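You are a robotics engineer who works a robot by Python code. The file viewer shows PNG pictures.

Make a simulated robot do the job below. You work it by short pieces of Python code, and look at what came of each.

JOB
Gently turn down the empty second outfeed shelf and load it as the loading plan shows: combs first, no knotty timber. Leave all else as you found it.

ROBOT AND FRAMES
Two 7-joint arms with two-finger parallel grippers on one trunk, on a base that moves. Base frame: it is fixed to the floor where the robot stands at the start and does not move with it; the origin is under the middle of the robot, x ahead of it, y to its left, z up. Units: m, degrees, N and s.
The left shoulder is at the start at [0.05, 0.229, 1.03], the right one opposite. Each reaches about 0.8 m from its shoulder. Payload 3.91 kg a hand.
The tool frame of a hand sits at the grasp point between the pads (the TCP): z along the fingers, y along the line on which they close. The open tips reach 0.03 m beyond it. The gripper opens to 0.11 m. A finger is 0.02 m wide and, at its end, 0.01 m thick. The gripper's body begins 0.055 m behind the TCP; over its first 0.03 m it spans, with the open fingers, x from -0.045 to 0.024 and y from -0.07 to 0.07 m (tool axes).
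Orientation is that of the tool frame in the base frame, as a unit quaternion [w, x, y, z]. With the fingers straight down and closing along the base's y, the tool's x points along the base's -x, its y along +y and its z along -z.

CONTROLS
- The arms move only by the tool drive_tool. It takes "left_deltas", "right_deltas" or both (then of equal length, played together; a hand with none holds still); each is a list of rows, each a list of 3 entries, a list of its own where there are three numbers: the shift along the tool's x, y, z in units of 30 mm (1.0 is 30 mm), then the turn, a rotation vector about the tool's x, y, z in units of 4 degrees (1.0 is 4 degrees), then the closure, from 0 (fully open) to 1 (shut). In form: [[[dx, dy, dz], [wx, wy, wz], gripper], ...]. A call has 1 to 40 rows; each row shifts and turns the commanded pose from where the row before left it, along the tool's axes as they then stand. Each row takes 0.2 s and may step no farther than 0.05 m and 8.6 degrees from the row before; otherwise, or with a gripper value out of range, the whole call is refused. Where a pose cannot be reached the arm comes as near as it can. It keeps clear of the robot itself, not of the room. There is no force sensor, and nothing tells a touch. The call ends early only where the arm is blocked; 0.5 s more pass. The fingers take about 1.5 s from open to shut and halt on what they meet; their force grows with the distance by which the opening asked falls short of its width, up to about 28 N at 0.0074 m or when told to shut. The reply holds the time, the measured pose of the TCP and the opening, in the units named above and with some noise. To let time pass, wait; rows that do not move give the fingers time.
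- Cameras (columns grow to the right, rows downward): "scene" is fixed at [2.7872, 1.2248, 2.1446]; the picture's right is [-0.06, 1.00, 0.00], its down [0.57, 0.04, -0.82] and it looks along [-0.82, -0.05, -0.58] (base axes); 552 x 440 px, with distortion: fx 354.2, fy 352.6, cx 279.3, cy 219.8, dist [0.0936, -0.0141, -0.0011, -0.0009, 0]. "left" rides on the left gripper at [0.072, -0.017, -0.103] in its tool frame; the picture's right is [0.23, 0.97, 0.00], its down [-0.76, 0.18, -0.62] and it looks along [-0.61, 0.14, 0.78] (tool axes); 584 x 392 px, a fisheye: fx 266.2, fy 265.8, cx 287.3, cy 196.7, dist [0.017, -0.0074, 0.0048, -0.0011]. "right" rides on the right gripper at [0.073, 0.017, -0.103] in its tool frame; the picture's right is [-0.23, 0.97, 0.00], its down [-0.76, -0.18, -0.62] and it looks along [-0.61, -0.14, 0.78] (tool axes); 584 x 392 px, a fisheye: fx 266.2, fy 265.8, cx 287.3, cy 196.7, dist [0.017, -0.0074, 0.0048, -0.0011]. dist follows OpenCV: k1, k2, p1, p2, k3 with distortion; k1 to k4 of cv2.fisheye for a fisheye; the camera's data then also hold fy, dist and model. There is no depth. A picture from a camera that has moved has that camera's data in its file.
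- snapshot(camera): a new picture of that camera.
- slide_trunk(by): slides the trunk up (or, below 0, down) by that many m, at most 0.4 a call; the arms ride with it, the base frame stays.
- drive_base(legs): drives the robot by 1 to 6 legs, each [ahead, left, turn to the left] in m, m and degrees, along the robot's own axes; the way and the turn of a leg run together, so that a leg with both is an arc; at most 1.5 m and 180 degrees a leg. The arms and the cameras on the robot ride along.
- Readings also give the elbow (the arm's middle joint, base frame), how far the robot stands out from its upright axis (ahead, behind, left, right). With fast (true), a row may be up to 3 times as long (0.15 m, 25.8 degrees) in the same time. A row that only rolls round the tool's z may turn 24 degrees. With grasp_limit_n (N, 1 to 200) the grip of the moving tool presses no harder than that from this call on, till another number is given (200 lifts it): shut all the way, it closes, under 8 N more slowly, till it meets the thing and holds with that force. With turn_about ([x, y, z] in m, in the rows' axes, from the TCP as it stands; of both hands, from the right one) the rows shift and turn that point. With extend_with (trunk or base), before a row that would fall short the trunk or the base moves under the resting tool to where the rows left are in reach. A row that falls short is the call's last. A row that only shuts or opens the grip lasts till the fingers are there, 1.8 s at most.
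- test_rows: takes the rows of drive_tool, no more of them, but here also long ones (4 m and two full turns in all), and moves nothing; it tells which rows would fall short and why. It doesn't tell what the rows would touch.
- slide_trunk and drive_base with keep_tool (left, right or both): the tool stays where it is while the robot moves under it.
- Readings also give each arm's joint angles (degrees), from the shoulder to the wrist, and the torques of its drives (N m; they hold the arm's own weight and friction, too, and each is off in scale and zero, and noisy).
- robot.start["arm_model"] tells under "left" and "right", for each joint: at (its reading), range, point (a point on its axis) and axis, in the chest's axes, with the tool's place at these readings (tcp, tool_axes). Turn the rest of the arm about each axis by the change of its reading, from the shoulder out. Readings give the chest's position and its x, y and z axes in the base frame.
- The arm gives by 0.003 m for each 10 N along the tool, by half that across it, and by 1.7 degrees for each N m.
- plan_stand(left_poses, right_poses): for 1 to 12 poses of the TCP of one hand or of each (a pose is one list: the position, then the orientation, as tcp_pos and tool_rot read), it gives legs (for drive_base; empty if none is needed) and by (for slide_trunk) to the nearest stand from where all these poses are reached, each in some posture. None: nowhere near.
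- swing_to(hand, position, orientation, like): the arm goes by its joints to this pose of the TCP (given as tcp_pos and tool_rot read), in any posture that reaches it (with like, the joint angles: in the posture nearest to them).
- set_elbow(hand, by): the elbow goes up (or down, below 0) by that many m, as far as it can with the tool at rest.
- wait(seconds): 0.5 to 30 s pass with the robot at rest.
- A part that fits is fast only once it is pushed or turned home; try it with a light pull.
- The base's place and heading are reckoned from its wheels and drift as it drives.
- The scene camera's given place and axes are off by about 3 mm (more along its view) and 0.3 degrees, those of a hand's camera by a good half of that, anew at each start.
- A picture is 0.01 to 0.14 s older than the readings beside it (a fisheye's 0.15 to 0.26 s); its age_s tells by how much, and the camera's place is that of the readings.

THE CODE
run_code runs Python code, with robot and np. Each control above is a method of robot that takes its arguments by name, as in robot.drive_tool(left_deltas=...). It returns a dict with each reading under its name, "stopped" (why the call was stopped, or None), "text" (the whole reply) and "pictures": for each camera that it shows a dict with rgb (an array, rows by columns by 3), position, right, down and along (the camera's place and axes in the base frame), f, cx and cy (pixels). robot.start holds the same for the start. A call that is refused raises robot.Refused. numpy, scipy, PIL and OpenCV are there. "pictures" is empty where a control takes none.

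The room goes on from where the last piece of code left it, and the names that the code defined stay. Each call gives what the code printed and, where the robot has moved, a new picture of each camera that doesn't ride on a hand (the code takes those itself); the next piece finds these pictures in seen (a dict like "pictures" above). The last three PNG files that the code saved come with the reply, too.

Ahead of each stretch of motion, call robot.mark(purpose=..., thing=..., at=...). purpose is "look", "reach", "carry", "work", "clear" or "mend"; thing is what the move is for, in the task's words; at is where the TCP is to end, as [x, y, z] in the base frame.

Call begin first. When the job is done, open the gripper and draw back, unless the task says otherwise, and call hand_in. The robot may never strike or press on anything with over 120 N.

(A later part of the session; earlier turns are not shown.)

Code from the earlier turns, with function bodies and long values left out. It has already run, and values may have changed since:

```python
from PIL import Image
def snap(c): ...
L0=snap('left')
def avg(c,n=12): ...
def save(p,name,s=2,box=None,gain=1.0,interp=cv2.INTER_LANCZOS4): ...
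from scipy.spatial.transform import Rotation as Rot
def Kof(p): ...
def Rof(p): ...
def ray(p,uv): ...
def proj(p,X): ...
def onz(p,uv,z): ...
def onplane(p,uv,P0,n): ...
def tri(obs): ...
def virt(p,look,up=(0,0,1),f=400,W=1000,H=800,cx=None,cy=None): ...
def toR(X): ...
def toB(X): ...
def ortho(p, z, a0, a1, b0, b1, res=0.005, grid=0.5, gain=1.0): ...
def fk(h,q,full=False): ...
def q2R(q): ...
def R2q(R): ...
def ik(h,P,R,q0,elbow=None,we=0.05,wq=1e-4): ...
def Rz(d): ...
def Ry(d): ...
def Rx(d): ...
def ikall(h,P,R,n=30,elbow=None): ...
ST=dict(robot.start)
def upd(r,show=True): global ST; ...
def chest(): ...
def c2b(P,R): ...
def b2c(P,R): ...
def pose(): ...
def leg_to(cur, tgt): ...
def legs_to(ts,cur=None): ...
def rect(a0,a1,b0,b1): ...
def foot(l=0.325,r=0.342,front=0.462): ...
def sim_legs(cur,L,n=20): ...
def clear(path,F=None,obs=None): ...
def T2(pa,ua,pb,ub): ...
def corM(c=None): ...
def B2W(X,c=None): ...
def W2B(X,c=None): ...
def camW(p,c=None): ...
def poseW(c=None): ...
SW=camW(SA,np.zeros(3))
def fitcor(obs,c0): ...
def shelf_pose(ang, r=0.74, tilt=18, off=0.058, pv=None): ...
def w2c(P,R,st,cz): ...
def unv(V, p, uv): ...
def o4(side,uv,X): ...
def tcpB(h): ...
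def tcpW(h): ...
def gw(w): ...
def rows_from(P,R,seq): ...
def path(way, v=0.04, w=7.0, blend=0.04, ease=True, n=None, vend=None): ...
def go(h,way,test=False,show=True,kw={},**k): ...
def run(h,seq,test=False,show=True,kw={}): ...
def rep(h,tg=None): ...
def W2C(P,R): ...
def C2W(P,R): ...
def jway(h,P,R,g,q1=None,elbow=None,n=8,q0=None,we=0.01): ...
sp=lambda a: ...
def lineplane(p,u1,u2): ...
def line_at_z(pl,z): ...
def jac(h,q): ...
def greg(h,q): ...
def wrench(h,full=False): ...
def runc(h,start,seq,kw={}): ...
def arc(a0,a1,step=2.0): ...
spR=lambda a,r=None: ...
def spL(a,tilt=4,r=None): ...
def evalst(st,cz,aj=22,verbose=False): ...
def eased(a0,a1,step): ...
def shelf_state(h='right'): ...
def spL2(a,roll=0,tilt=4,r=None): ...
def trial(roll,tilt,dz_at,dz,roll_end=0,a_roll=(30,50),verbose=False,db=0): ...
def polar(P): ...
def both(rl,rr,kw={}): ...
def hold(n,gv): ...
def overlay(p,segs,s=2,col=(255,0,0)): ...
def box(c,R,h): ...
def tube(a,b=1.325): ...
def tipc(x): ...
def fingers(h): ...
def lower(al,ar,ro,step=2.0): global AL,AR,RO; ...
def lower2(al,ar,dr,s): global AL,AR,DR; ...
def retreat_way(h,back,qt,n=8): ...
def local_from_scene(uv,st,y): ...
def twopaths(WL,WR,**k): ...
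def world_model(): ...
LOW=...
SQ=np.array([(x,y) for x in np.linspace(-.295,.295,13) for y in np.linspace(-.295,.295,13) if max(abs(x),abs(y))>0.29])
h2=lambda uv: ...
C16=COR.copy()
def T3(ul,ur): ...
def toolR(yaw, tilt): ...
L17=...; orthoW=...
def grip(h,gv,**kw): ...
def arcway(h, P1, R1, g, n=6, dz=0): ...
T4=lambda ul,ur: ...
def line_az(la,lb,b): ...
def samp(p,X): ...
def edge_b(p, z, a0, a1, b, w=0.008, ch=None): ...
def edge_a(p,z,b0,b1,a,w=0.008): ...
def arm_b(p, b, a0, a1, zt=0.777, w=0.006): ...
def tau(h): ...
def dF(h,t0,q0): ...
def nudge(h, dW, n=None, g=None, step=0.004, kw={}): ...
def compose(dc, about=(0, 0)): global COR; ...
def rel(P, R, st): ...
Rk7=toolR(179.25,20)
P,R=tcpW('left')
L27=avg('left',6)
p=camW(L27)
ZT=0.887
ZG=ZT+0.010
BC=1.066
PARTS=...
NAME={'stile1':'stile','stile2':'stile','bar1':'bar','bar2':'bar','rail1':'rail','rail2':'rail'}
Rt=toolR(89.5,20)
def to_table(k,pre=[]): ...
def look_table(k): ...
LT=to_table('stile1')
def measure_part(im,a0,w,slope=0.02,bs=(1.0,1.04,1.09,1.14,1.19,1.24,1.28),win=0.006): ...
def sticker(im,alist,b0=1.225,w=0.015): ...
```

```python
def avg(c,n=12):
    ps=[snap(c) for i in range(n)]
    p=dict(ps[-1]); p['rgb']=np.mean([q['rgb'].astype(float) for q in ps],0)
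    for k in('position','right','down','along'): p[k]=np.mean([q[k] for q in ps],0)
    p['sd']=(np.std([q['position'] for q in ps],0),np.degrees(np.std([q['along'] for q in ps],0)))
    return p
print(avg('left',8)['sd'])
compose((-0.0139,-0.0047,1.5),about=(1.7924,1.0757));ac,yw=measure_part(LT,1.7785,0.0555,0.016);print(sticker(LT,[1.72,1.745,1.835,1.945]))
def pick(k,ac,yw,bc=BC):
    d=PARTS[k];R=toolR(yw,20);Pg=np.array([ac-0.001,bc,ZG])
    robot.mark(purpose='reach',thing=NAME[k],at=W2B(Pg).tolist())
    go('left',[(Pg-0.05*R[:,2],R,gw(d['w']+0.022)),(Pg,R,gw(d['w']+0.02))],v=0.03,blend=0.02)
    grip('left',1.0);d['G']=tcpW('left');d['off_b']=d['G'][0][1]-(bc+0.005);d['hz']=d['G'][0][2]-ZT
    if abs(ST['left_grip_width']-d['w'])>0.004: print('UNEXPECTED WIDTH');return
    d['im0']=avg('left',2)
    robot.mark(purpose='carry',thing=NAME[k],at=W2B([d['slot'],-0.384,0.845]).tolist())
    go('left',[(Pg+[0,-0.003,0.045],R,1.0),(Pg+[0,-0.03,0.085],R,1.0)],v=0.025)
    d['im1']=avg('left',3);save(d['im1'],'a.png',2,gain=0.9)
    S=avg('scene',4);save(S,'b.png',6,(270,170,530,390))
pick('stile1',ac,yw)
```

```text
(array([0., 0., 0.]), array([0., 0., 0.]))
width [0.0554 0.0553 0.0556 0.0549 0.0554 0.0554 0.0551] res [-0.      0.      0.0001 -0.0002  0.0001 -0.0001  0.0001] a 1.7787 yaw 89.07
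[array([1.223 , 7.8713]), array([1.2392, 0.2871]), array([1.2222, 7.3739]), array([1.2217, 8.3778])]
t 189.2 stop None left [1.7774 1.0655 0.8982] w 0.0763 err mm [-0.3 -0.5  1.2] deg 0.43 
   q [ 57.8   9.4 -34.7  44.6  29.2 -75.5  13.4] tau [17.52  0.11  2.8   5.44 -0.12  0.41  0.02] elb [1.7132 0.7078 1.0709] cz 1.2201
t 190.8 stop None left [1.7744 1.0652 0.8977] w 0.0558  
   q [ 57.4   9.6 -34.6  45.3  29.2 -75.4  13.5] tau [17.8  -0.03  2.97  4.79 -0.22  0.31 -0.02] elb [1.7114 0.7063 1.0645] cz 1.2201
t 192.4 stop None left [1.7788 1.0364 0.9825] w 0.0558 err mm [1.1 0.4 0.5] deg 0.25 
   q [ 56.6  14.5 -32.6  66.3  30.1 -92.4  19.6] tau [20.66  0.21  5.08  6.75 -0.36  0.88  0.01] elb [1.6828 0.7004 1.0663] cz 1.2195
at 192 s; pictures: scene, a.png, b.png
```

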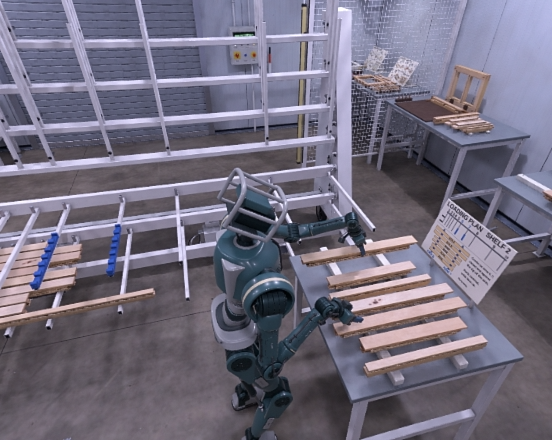

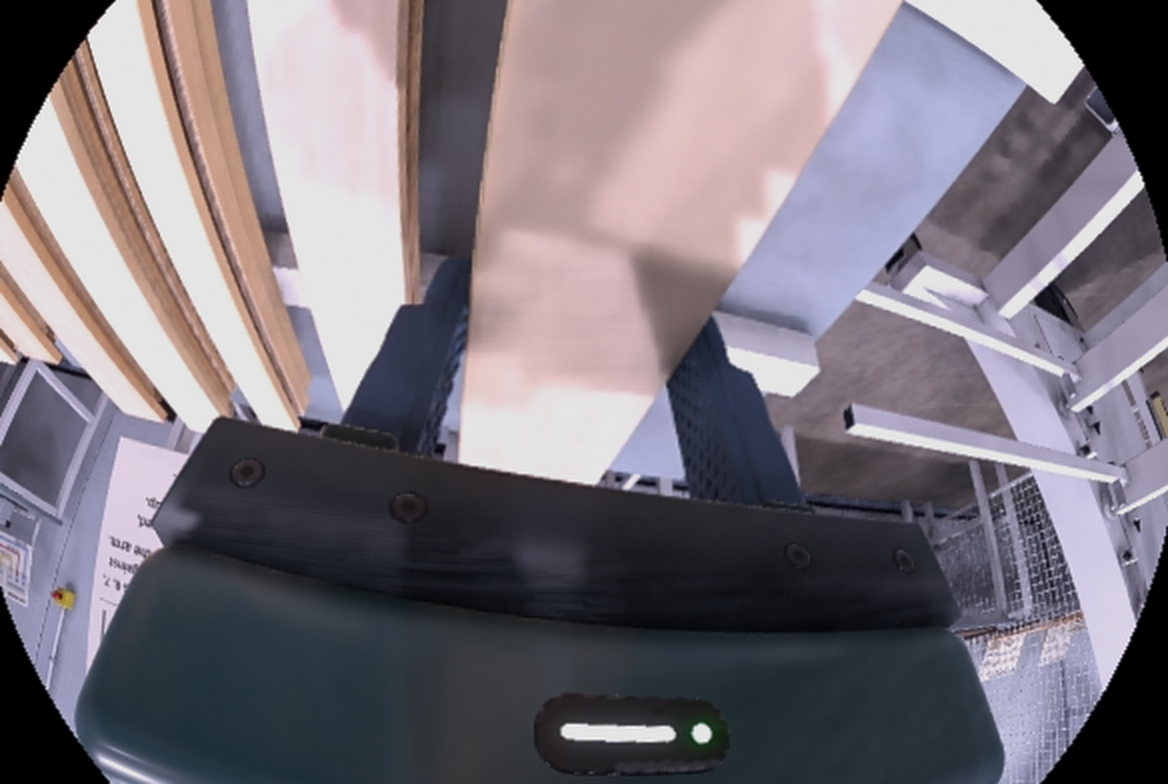

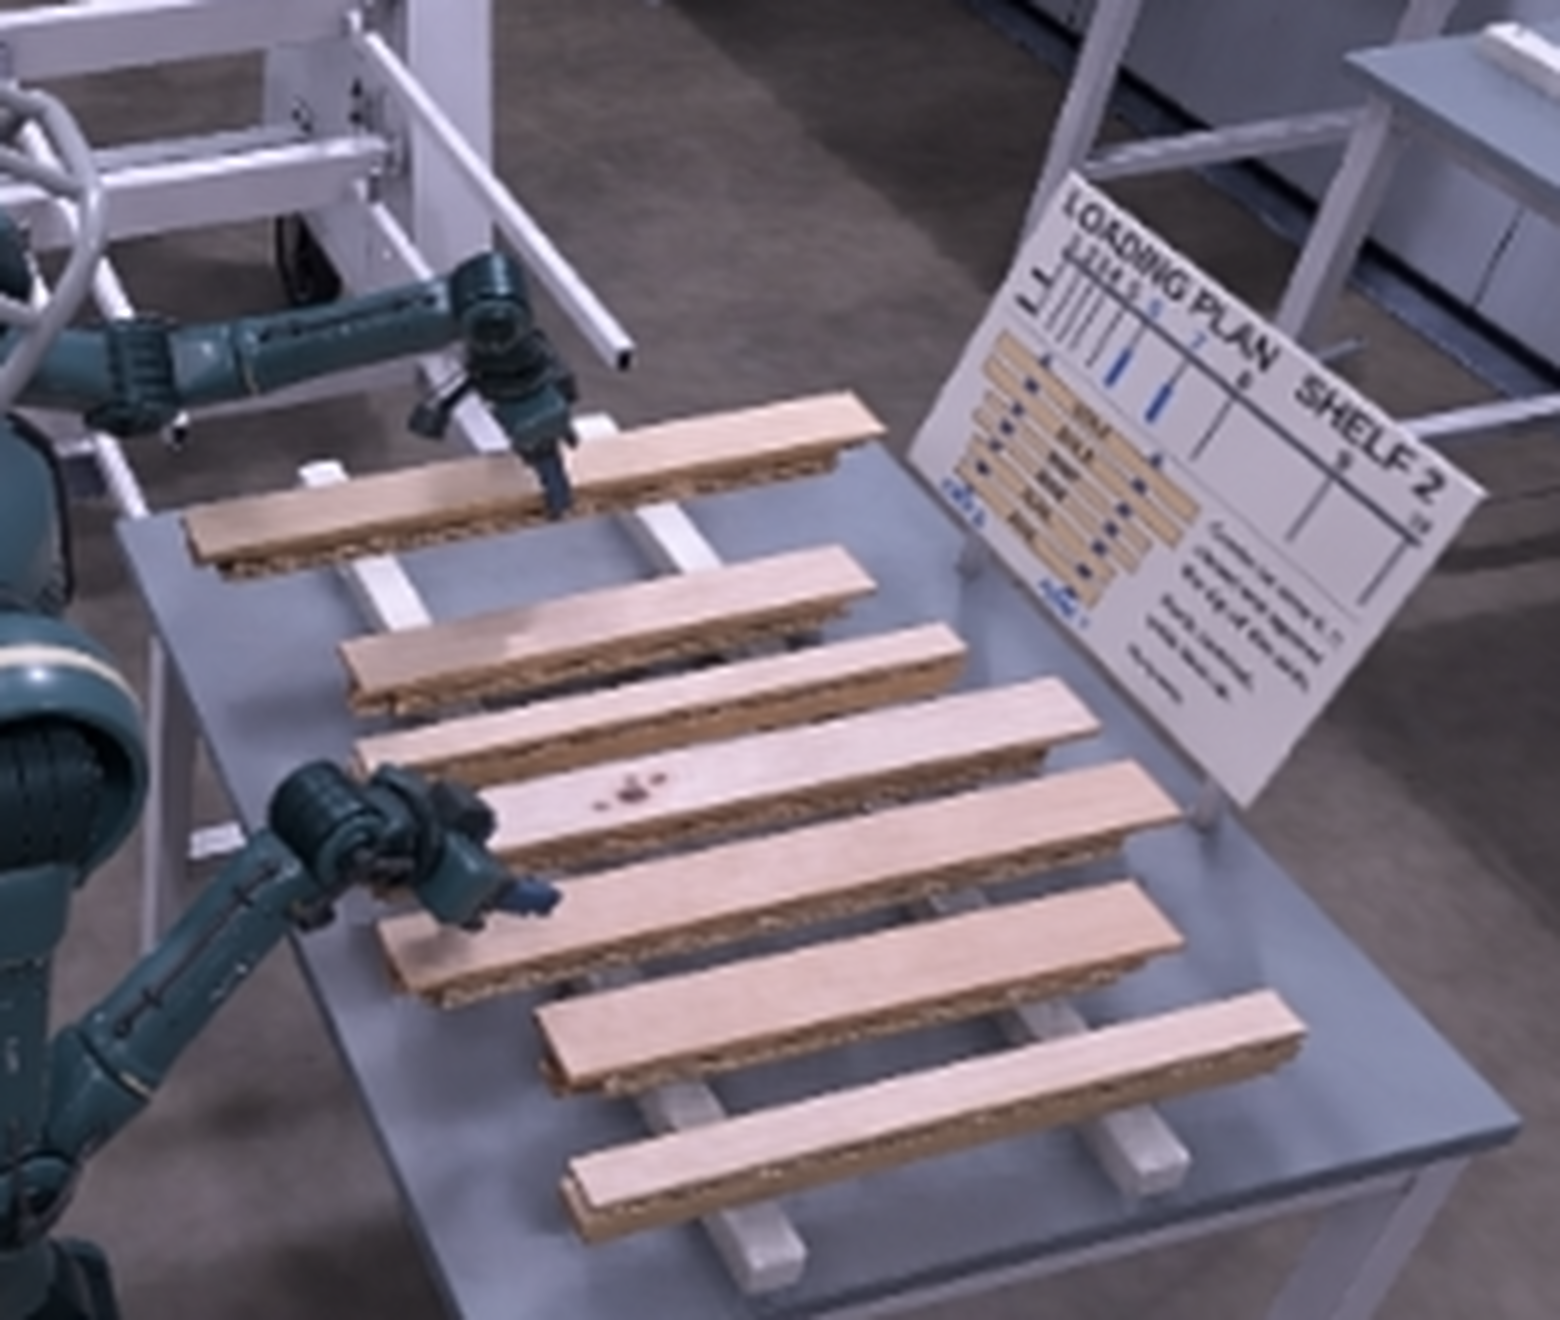

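```python
def inhand(im,P,R,hz,w):
    # view in a frame that rides with the tool: b along the part, z up, top face at ZT
    p=camW(im);Rn=toolR(90,20)@R.T;q=dict(p);q['position']=Rn@(p['position']-P)+[0,0,ZT+hz]
    for k in('right','down','along'): q[k]=Rn@p[k]
    out=[]
    for b in(-0.07,-0.055,-0.04,-0.025,0.02,0.03):
        e1=edge_a(q,ZT,b-0.004,b+0.004,-w/2,0.005);e2=edge_a(q,ZT,b-0.004,b+0.004,w/2,0.005);out.append((b,e1[0],e2[0],(e1[0]+e2[0])/2,e2[0]-e1[0]))
    print(np.array(out).T,'\ncam',q['position']);return q
d=PARTS['stile1'];print(d['hz'])
q=inhand(d['im0'],*d['G'],d['hz'],0.056);q=inhand(d['im1'],*tcpW('left'),d['hz'],0.056)
```

```text
0.010700000000000043
[[-0.07   -0.055  -0.04   -0.025   0.02    0.03  ]
 [-0.0249 -0.025  -0.0251 -0.0252 -0.025  -0.0253]
 [ 0.0307  0.0307  0.0307  0.0306  0.0303  0.0305]
 [ 0.0029  0.0028  0.0028  0.0027  0.0026  0.0026]
 [ 0.0556  0.0557  0.0558  0.0558  0.0553  0.0557]] 
cam [ 0.0197 -0.1036  0.9692]
[[-0.07   -0.055  -0.04   -0.025   0.02    0.03  ]
 [-0.0263 -0.0266 -0.0267 -0.0268 -0.0303 -0.027 ]
 [ 0.0293  0.0293  0.0293  0.0293  0.0304  0.0318]
 [ 0.0015  0.0013  0.0013  0.0013  0.0001  0.0024]
 [ 0.0556  0.0559  0.056   0.056   0.0607  0.0588]] 
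cam [ 0.0183 -0.1039  0.9693]
at 192 s; pictures: none, as the robot has not moved
```

```python
def arcway2(h,P1,yaw0,yaw1,g,n=8):
    W=arcway(h,P1,toolR(yaw1,20),g,n);return [(w[0],toolR(yaw0+(yaw1-yaw0)*(i+1)/n,20),w[2]) for i,w in enumerate(W)]
def yaw_now(h='left'):
    R=tcpW(h)[1];return np.degrees(np.arctan2(-R[1,0],-R[0,0]))%360
BK=-0.389
def to_rack(k):
    d=PARTS[k]
    L=legs_to([d['sr']],poseW());print(np.round(L,3),clear(sim_legs(poseW(),L),SQ,{'rail':(1.84,2.08,-2.5,-0.495)}))
    upd(robot.drive_base(legs=L),False);print(ST['stopped'],poseW())
    if ST['stopped']: return
    WAY=arcway2('left',[d['slot']+0.11,BK+0.015,0.935],yaw_now(),270,1.0)
    r=go('left',WAY,test=True)
    if 'every row' not in r['text']: return
    go('left',WAY);return look_rack(k)
def look_rack(k):
    d=PARTS[k];im=avg('left',8);save(im,'a.png',2,gain=0.9)
    Image.fromarray(orthoW(camW(im),0.804,0.8,1.5,-0.8,-0.25,0.0005,0.05,gain=0.9)).save('b.png');print(camW(im)['position']);return im
LR=to_rack('stile1')
```

```text
[[-0.418  0.41  32.908]] {'rail': 0.071}
None (1.7425310448157219, -0.12291866877191082, 125.33416538315053)
24 rows: every row is in reach
t 202.6 stop None left [ 1.1098 -0.3755  0.9353] w 0.0558 err mm [ 0.8 -1.5  0.3] deg 0.21 
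   q [ -25.7   46.6   52.8   95.1   30.9 -115.2  106.5] tau [ 1.3  13.03  6.81  5.31 -0.76 -0.16  0.  ] elb [ 1.3795 -0.4126  1.0306] cz 1.2201
[ 1.0924 -0.2725  1.0075]
at 203 s; pictures: scene, a.png, b.png
```

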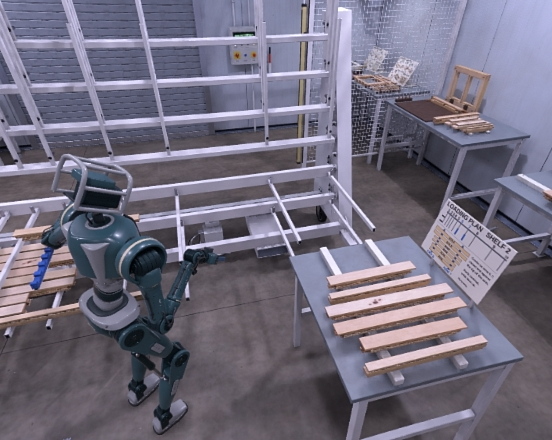

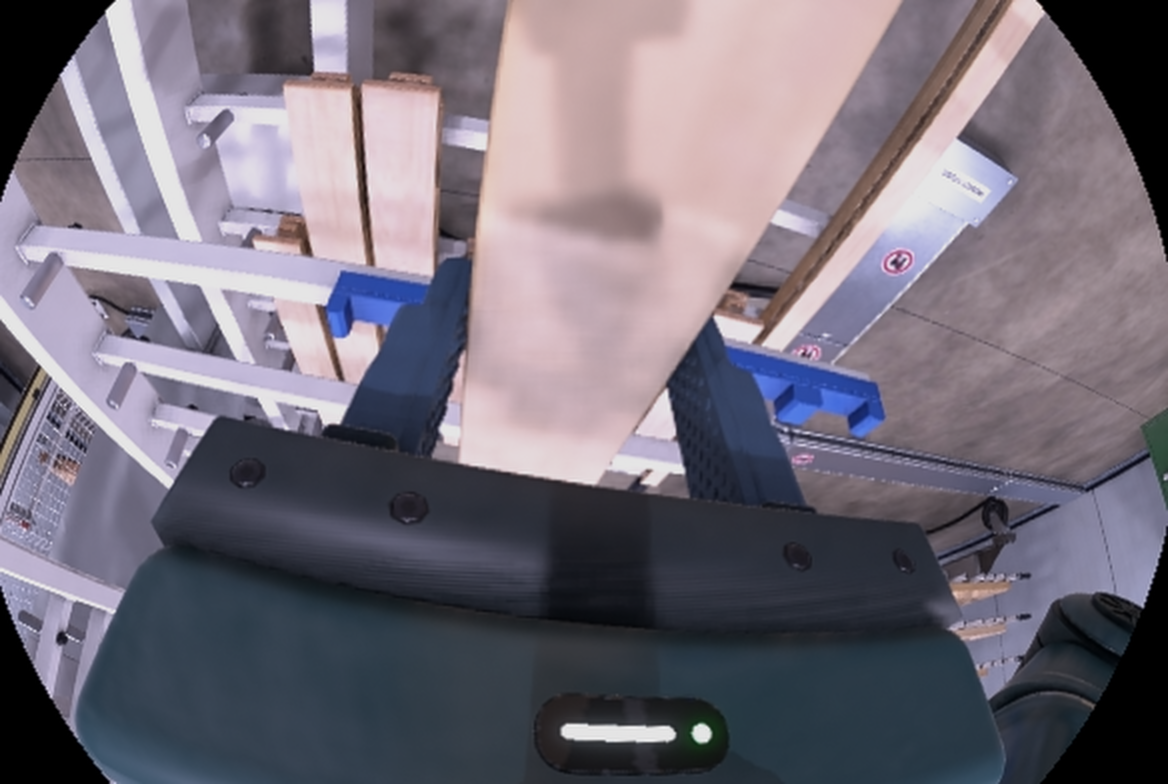

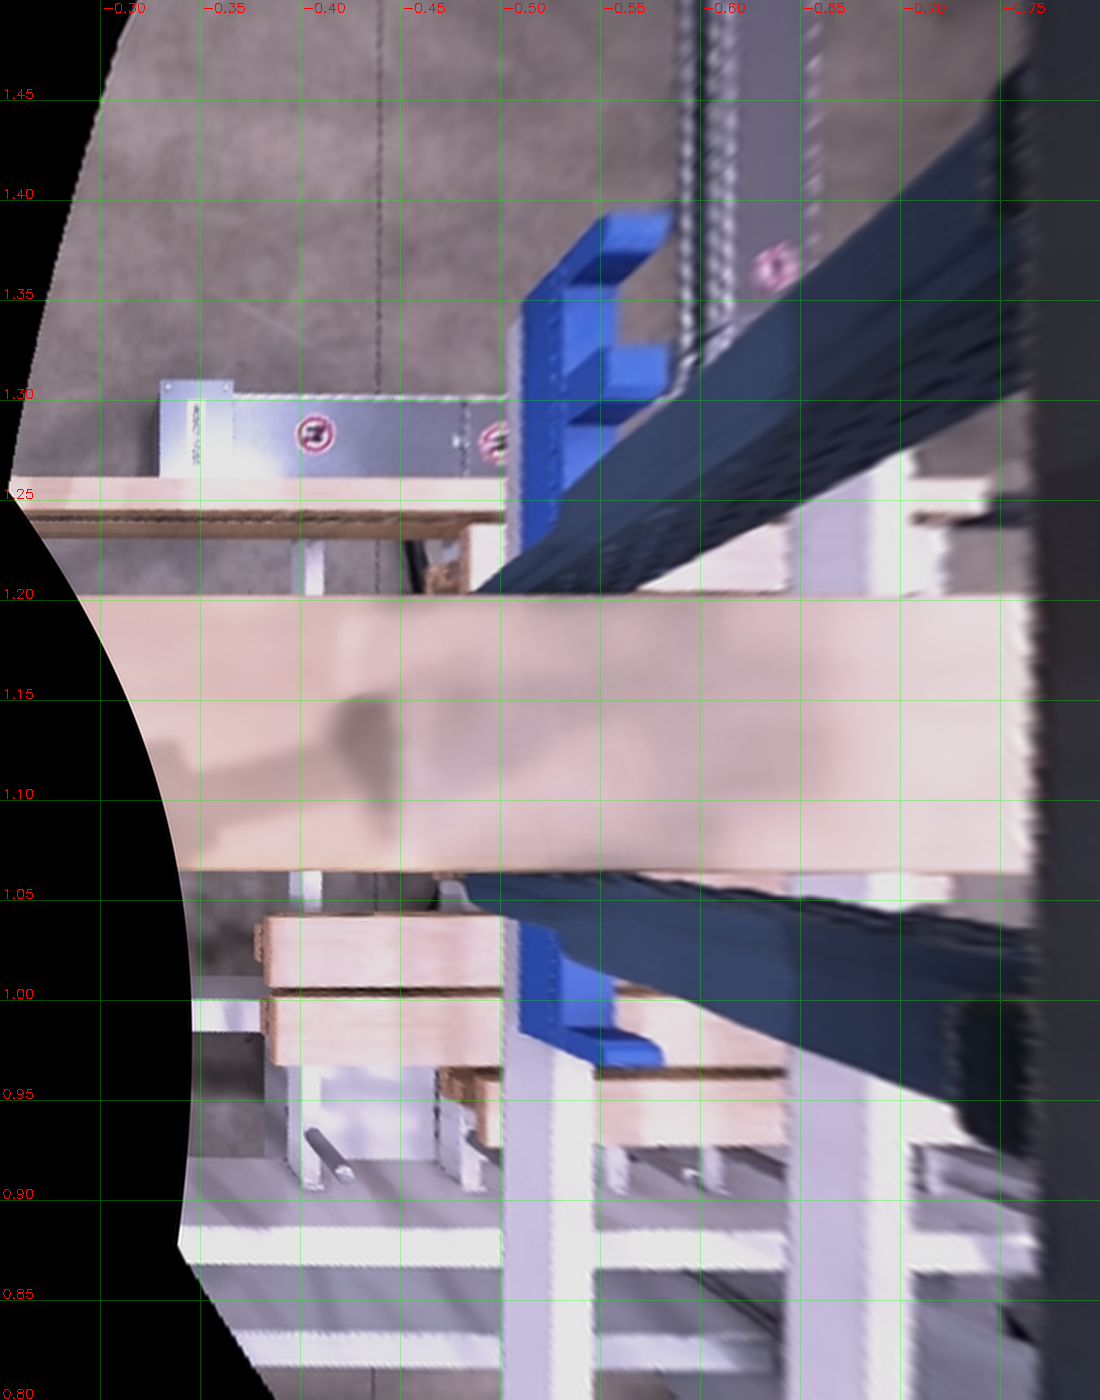

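```python
p=camW(LR)
A=orthoW(p,0.804,0.94,1.05,-0.6,-0.49,0.00018,0.01);B=orthoW(p,0.804,1.29,1.40,-0.6,-0.49,0.00018,0.01)
Image.fromarray(np.hstack([A,B[:A.shape[0],:A.shape[1]]])).save('a.png')
for a in(0.66,0.72,0.78,0.86,0.92,1.01,1.25,1.30,1.33): print(a,'6',np.array(arm_b(p,-0.562,a-0.012,a+0.012,zt=0.781,w=0.008)),'5',np.array(arm_b(p,-0.74,a-0.012,a+0.012,zt=0.781,w=0.012)))
for b in(-0.45,-0.55,-0.65,-0.9,-1.1): print(b,np.round(edge_a(p,0.599,b-0.02,b+0.02,0.679,0.015),4),np.round(edge_a(p,0.599,b-0.02,b+0.02,0.64,0.015),4))
for b in(-0.32,-0.36,-0.4,-0.45,-0.6,-0.7): print('part',b,np.round(edge_a(p,0.804,b-0.01,b+0.01,1.065,0.005),4),np.round(edge_a(p,0.804,b-0.01,b+0.01,1.202,0.005),4))
```

```text
0.66 6 [-0.5546 -0.5688  4.     10.9   ] 5 [-0.7295 -0.7466  4.1     8.8   ]
0.72 6 [-0.5682 -0.5689 11.3     7.1   ] 5 [-0.7466 -0.7481  6.      5.2   ]
0.78 6 [-0.5683 -0.5692  8.2     5.8   ] 5 [-0.7466 -0.7467  5.3     7.4   ]
0.86 6 [-0.5688 -0.5696  3.9     5.7   ] 5 [-0.7463 -0.7484  1.9     4.9   ]
0.92 6 [-0.569  -0.5588  2.7     5.1   ] 5 [-0.7448 -0.7505  0.9     2.2   ]
1.01 6 [-0.5556 -0.5694  0.8     6.6   ] 5 [-0.7287 -0.7468  0.2     0.7   ]
1.25 6 [-0.5642 -0.5694  0.1     5.1   ] 5 [-0.7472 -0.7472  2.6     3.    ]
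1.3 6 [-0.5695 -0.5697  1.1     2.9   ] 5 [-0.7475 -0.7328  2.4     0.2   ]
1.33 6 [-0.5549 -0.5554  1.3     3.6   ] 5 [-0.7488 -0.7372  0.3     0.5   ]
-0.45 [0.6805 6.4279] [ 0.6421 10.9755]
-0.55 [0.68   4.9748] [0.6409 8.8734]
-0.65 [0.6783 5.4276] [0.6398 8.2439]
-0.9 [0.6769 4.1125] [0.6367 9.0232]
-1.1 [0.681  0.1074] [0.6422 0.1546]
part -0.32 [nan  0.] [ 1.2024 13.1682]
part -0.36 [ 1.0648 21.1821] [ 1.2026 15.8514]
part -0.4 [ 1.0658 10.2905] [1.202  3.9673]
part -0.45 [ 1.0643 23.7747] [ 1.2026 14.526 ]
part -0.6 [ 1.0631 11.2582] [ 1.205  16.9145]
part -0.7 [1.0633 3.894 ] [1.2039 4.2329]
at 203 s; pictures: a.png
```

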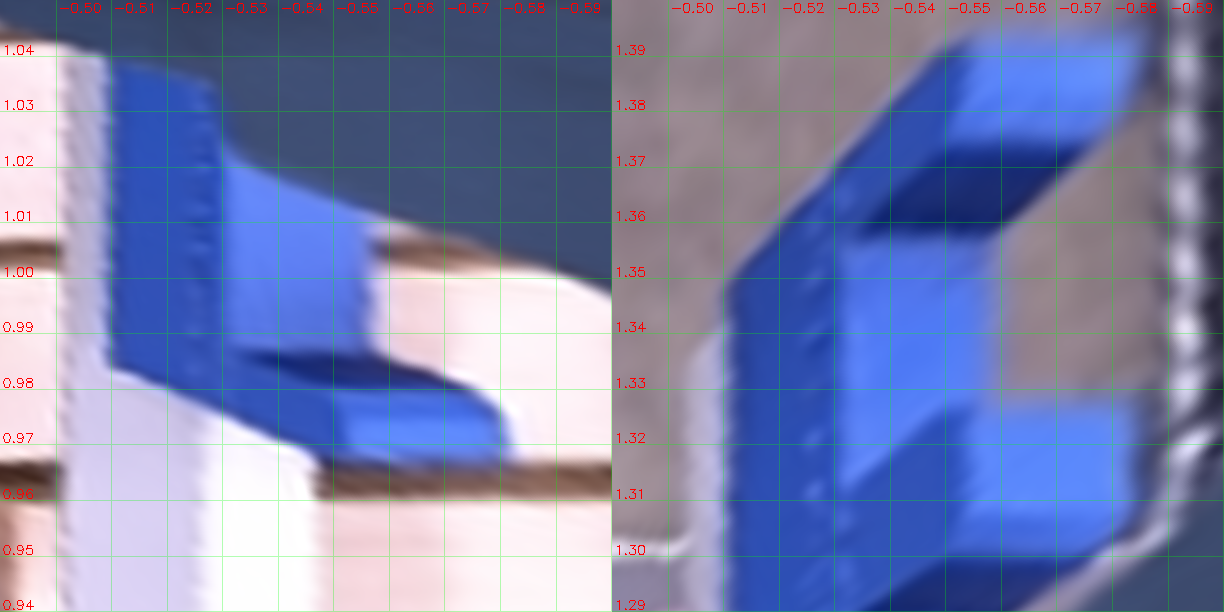

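```python
MT=np.array([0.0719,-0.0172,-0.1032]);MR=Rof(L0).T@q2R(robot.start['left_tool_rot'])
def sync():
    p=snap('left');R=Rof(p)@MR;P=p['position']-R@MT;P0,R0=tcpB('left')
    print('   sync mm',np.round((P-P0)@corM()[0].T*1000,1),'deg',np.round(np.degrees(Rot.from_matrix(R@R0.T).as_rotvec())@corM()[0].T,2))
    ST['left_tcp_pos']=P.tolist()
sync()
ZS=0.834
def place(k,a,yaw,bc):
    d=PARTS[k];R=toolR(270+yaw,20);Ps=np.array([a,bc-d['off_b'],ZS+d['hz']]);d['Ps']=Ps;d['Rs']=R
    robot.mark(purpose='carry',thing=NAME[k],at=W2B(Ps).tolist())
    go('left',[(Ps+[0.004,0,0.075],R,1.0),(Ps+[0,0,0.028],R,1.0)],v=0.025,blend=0.02);sync()
    d['ref']=(tau('left'),ST['left_joint angles'])
    go('left',[(Ps+[0,0,-0.001],R,1.0)],v=0.008);dF('left',*d['ref']);sync()
    d['im2']=avg('left',3);save(d['im2'],'a.png',2,gain=0.9)
print(PARTS['stile1']['off_b'])
place('stile1',1.0045,-0.45,-0.3985)
```

```text
sync mm [-0.7 -0.4  0.4] deg [-0.19 -0.04 -0.16]
-0.005788623482543942
t 205.2 stop None left [ 1.0025 -0.3922  0.8735] w 0.0558 err mm [-2.   0.5  0.8] deg 0.36 
   q [ -6.8  62.6  23.8  54.3  39.4 -90.7 102.6] tau [ 4.42 18.44  5.83  4.33 -0.74 -0.12  0.  ] elb [ 1.2992 -0.3745  1.0833] cz 1.2194
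   sync mm [1.6 2.  0.5] deg [-0.08  0.16 -0.03]
t 206.8 stop None left [ 1.005 -0.393  0.843] w 0.0558 err mm [ 0.5 -0.3 -0.7] deg 0.40 
   q [ -4.5  61.1  20.   50.2  39.2 -85.9 102.4] tau [ 4.19 17.85  5.14  3.88 -0.84 -0.09  0.01] elb [ 1.3031 -0.3665  1.0751] cz 1.2199
   F [3.  0.1 2.5] M [ 0.25  0.49 -0.19]
   sync mm [-0.3 -0.8  0.7] deg [-0.34  0.02 -0.17]
at 207 s; pictures: scene, a.png
```

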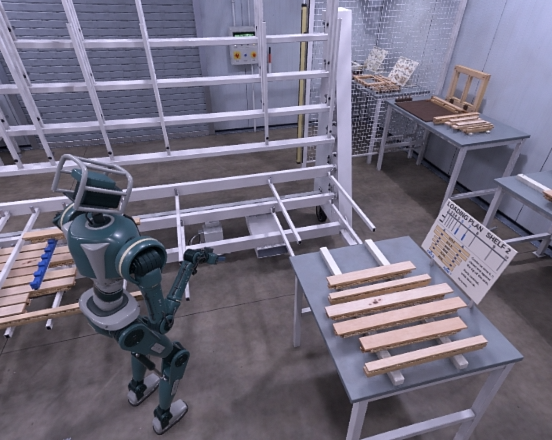

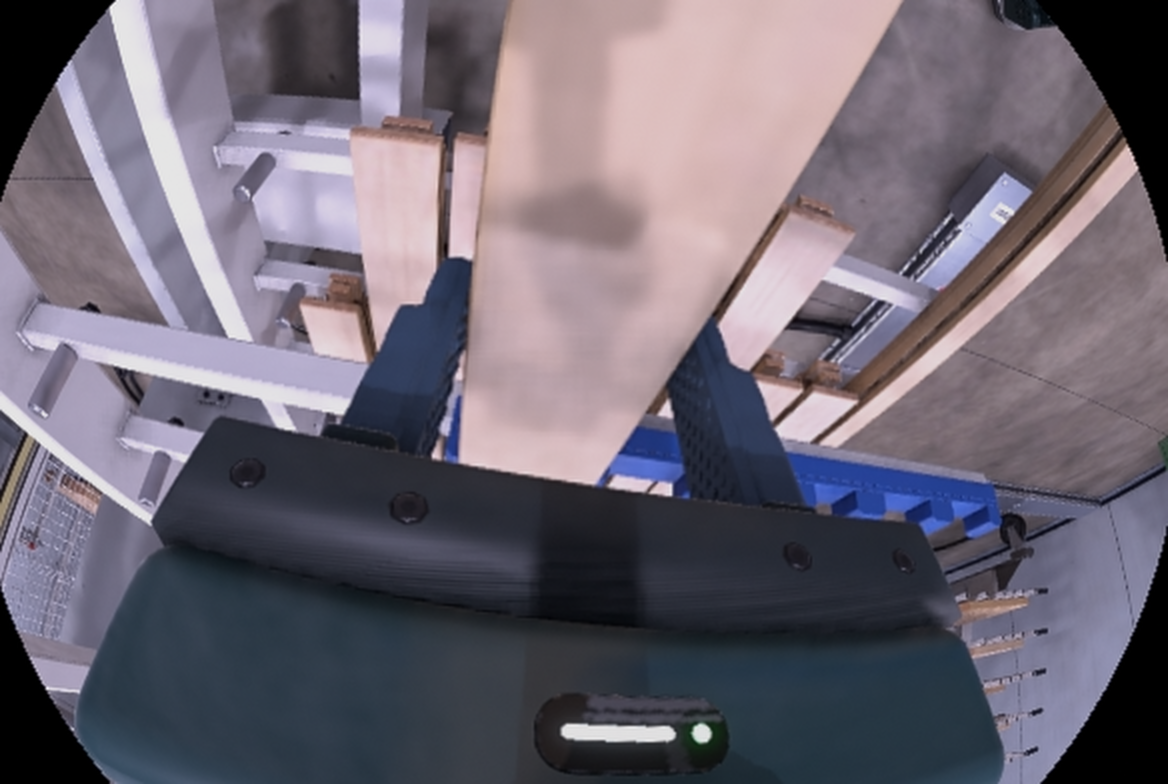

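```python
def release(k,out):
    d=PARTS[k];go_=gw(d['w']+0.010)
    nudge('left',[0,0,-0.0015]);dF('left',*d['ref'])
    robot.mark(purpose='clear',thing=NAME[k],at=W2B(out).tolist())
    grip('left',go_);sync();P,R=tcpW('left');print('   left at',P)
    go('left',[(P+[0,0.004,0.045],d['Rs'],go_),(np.array(out),toolR(255,20),gw(0.07))],v=0.035,blend=0.02)
    im=avg('left',6);d['im3']=im;save(im,'a.png',2,gain=0.9)
    Image.fromarray(orthoW(camW(im),ZS,0.85,1.45,-0.8,-0.1,0.0005,0.05,gain=0.9)).save('b.png');print(camW(im)['position'])
release('stile1',[1.07,-0.24,0.96])
```

```text
t 207.1 stop None left [ 1.005  -0.3931  0.843 ] w 0.0558  
   q [ -4.3  61.1  19.8  50.   39.1 -85.9 102.3] tau [ 4.5  16.96  4.68  3.49 -0.83  0.21 -0.01] elb [ 1.3031 -0.3665  1.0751] cz 1.2199
   F [11.7 -0.6  7.5] M [ 0.61  1.77 -0.63]
t 208.5 stop None left [ 1.005  -0.3937  0.8407] w 0.0658  
   q [ -3.7  60.9  19.3  49.3  38.9 -85.5 102.1] tau [ 3.62 14.2   4.36  3.43 -0.36  0.04  0.01] elb [ 1.2999 -0.3666  1.0732] cz 1.2192
   sync mm [-0.7 -0.8  1.8] deg [-0.24 -0.13 -0.26]
   left at [ 1.0043 -0.3945  0.8425]
t 210.8 stop None left [ 1.0692 -0.2389  0.9596] w 0.0698 err mm [-0.8  1.1 -0.4] deg 0.28 
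   q [ -16.8   71.1   20.5   92.2   55.2 -104.9  122.5] tau [ 4.56 11.09  6.59  2.52 -0.41 -0.2  -0.04] elb [ 1.2945 -0.3921  1.1265] cz 1.2206
[ 1.079  -0.1351  1.0299]
at 211 s; pictures: scene, a.png, b.png
```

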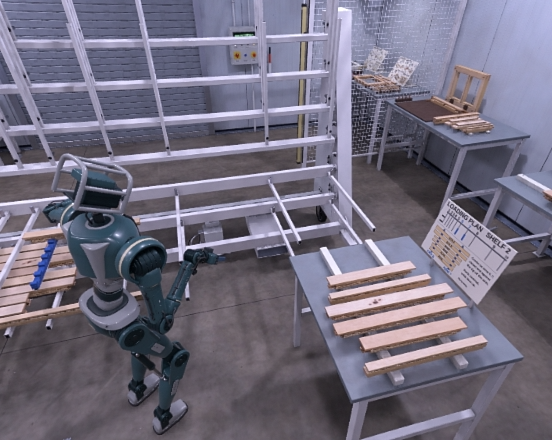

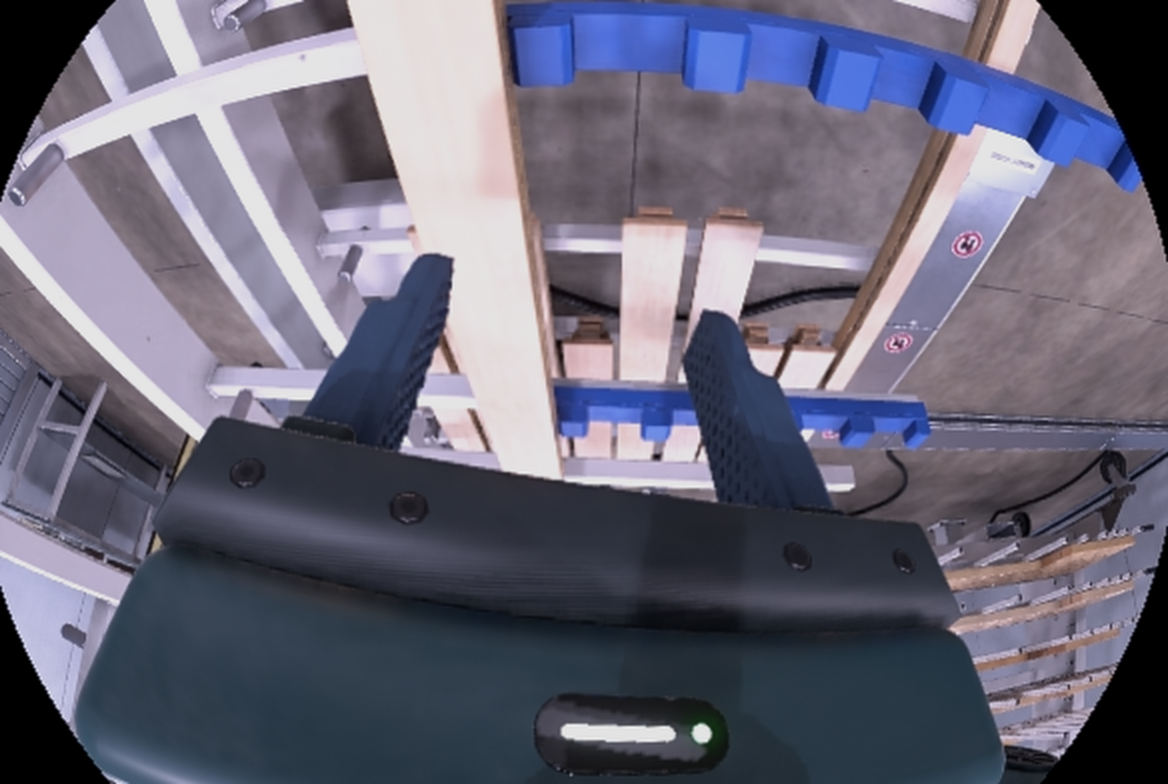

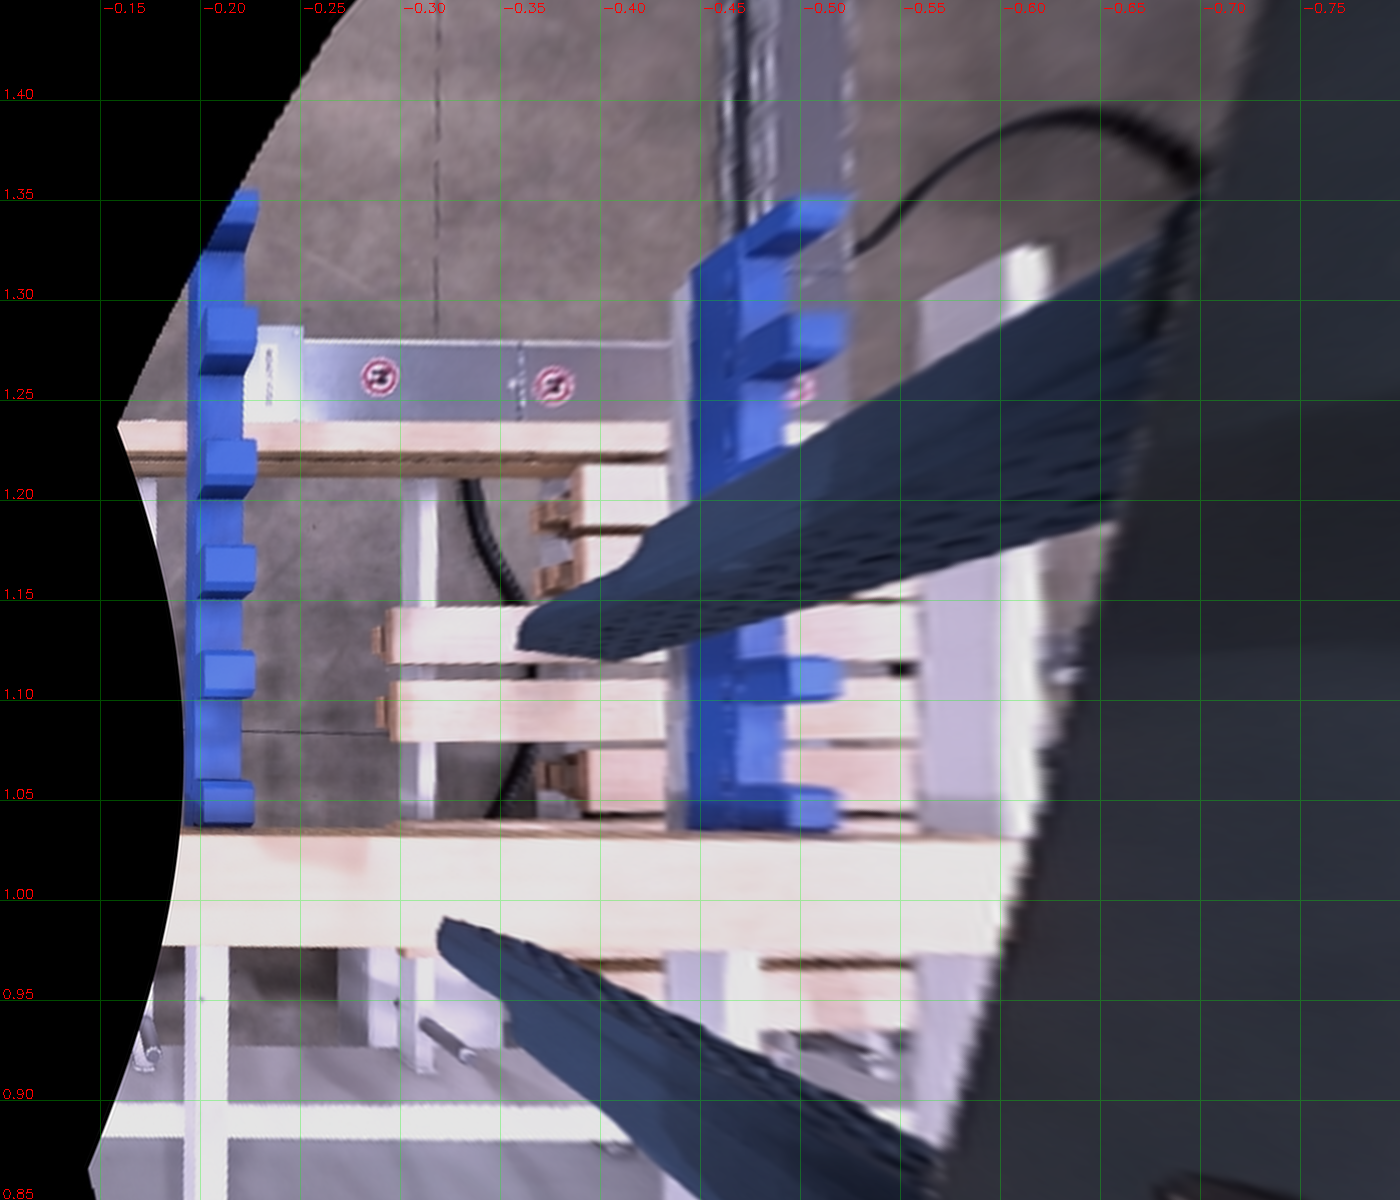

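```python
p=camW(PARTS['stile1']['im3'])
A=orthoW(p,0.804,1.0,1.41,-0.26,-0.19,0.0003,0.01);B=orthoW(p,0.804,1.0,1.41,-0.60,-0.50,0.0003,0.01)
Image.fromarray(np.hstack([A,B])).save('a.png')
for b in(-0.2,-0.26,-0.3,-0.45,-0.5,-0.56): print(b,np.round(edge_a(p,ZS,b-0.01,b+0.01,0.976,0.005),4),np.round(edge_a(p,ZS,b-0.01,b+0.01,1.031,0.003),4))
```

```text
-0.2 [0.9774 8.8699] [ 1.0328 31.9189]
-0.26 [ 0.9767 39.0874] [ 1.032  19.6772]
-0.3 [0.9765 6.2844] [ 1.0317 23.811 ]
-0.45 [0.9749 6.1516] [ 1.0302 16.21  ]
-0.5 [ 0.9714 18.8286] [ 1.03   16.5614]
-0.56 [0.9726 4.7944] [1.0295 9.5098]
at 211 s; pictures: a.png
```

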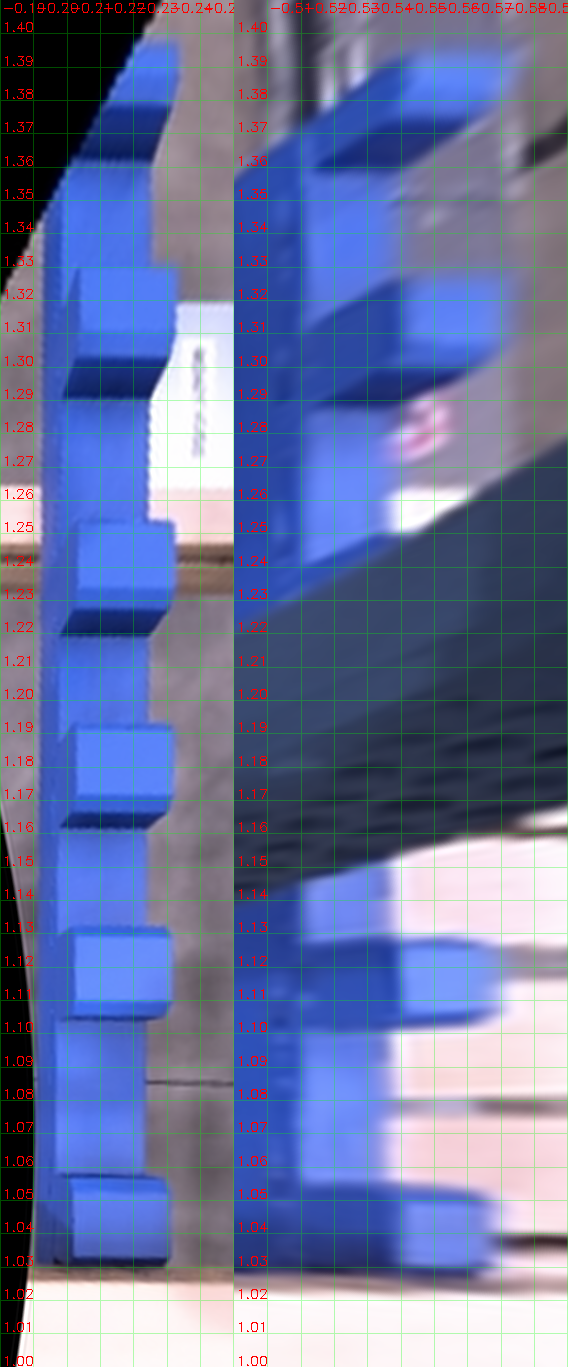

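```python
for k,s in zip(PARTS,[0,0.0762,0.146,0.2075,0.277,0.353]): PARTS[k]['slot']=1.003+s
BK=-0.397
def to_table(k):
    d=PARTS[k];Pg=np.array([d['a'],BC,ZG]);Ph=Pg-0.095*Rt[:,2]
    P1,R1=rel(Ph,Rt,d['st']);y1=np.degrees(np.arctan2(-R1[1,0],-R1[0,0]))%360
    WAY=arcway2('left',P1,yaw_now(),y1,gw(d['w']+0.026))
    r=go('left',WAY,test=True)
    if 'every row' not in r['text']: return
    robot.mark(purpose='reach',thing=NAME[k],at=W2B(Pg).tolist())
    go('left',WAY)
    L=legs_to([d['st']],poseW());print(np.round(L,3),clear(sim_legs(poseW(),L),SQ,{'l3':LOW['l3'],'l4':LOW['l4'],'rail':(1.84,2.08,-2.5,-0.495)}))
    upd(robot.drive_base(legs=L),False);print(ST['stopped'],poseW());rep('left');sync()
    return look_table(k)
print('floor rail corners',onz(camW(LR),[proj(camW(LR),[1.31,-0.33,0.804]),proj(camW(LR),[1.262,-0.33,0.804])],0.05))
LT=to_table('stile2')
```

```text
floor rail corners [[ 2.1161 -0.543   0.05  ]
 [ 1.8902 -0.543   0.05  ]]
21 rows: every row is in reach
t 215.5 stop None left [1.2315 0.3212 0.9884] w 0.0823 err mm [-0.6  0.1  2.1] deg 0.28 
   q [ 65.6  15.6 -48.6  59.4  42.  -86.1  26.9] tau [17.91 -0.62  4.32  3.84 -0.16  0.28 -0.03] elb [ 1.309  -0.025   1.1039] cz 1.2192
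[[  0.294  -0.726 -33.338]] {'l3': 0.063, 'l4': 0.283, 'rail': 0.064}
None (2.324678581093317, 0.37439710214826233, 91.15640039972693)
t 222.3 stop None left [2.1507 1.029  0.9865] w 0.0823  
   q [ 65.5  15.6 -48.6  59.5  42.  -86.1  27. ] tau [17.55  0.16  4.67  4.16 -0.21  0.43  0.  ] elb [2.0219 0.6978 1.1057] cz 1.2193
   sync mm [-0.3 -0.5  1.9] deg [ 0.01 -0.09 -0.07]
[2.1653 0.925  1.0604]
at 222 s; pictures: scene, b.png
```

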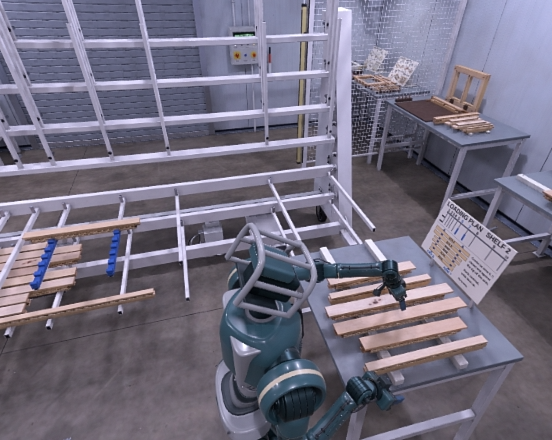

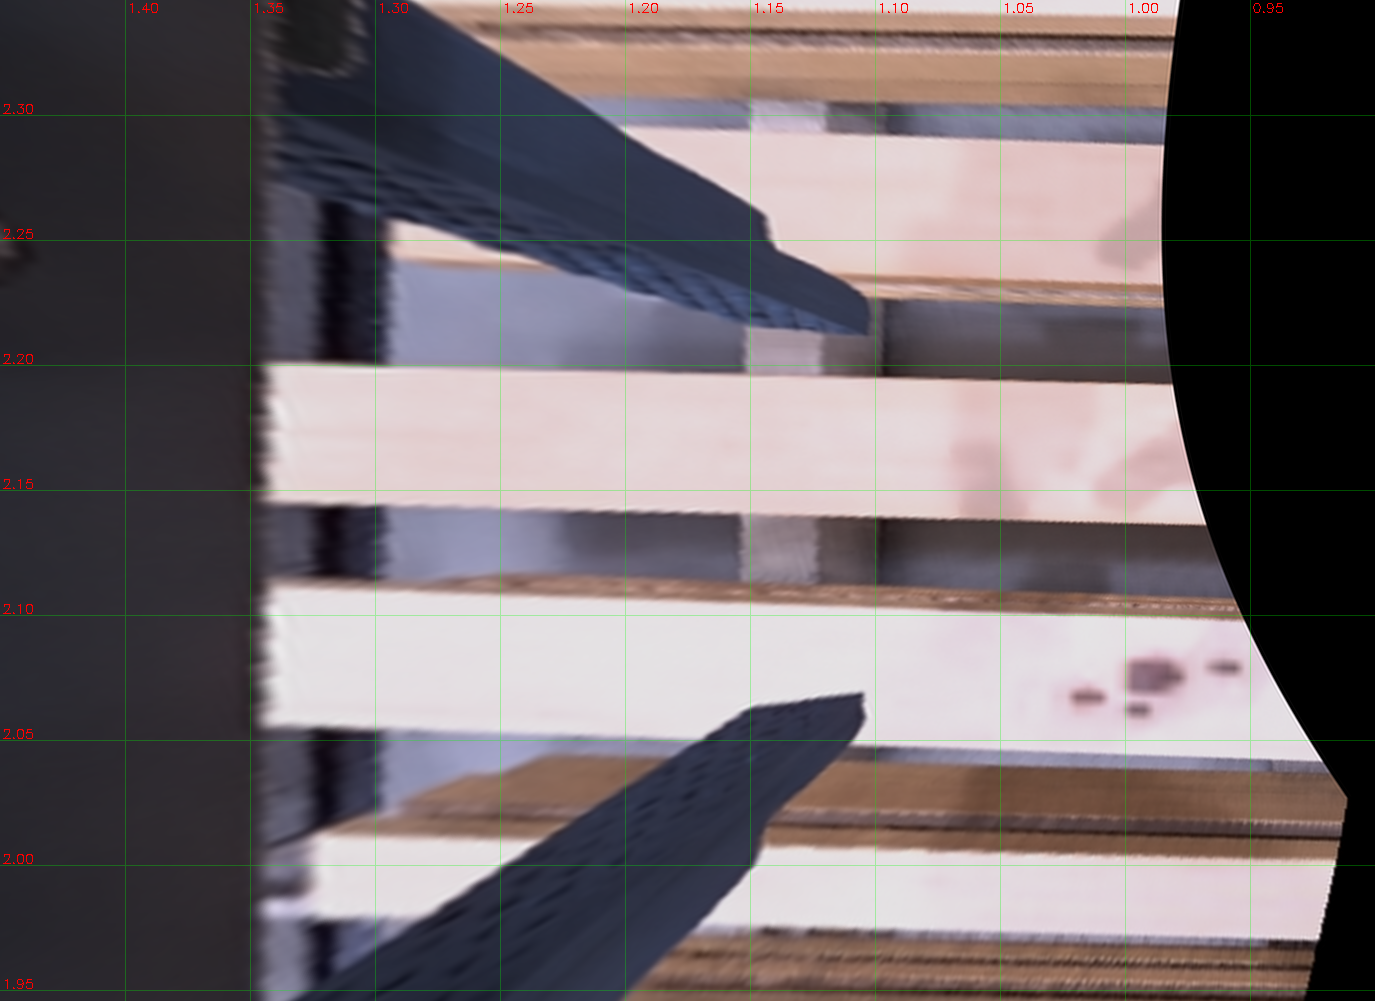

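```python
ac,yw=measure_part(LT,2.1665,0.0557,0.023);sk=sticker(LT,[2.11,2.12,2.215,2.335],1.215);print(sk)
Image.fromarray(orthoW(camW(LT),0.838,1.9,2.5,1.1,1.35,0.0005,gain=0.9)).save('a.png')
```

```text
width [0.0559 0.0557 0.0559 0.0554 0.0559 0.0551 0.0552] res [ 0.      0.      0.0001 -0.0002  0.     -0.0002  0.0002] a 2.1665 yaw 88.68
[array([1.2185, 4.9019]), array([1.2184, 5.9357]), array([1.216 , 7.2863]), array([1.2135, 6.6119])]
at 222 s; pictures: a.png
```

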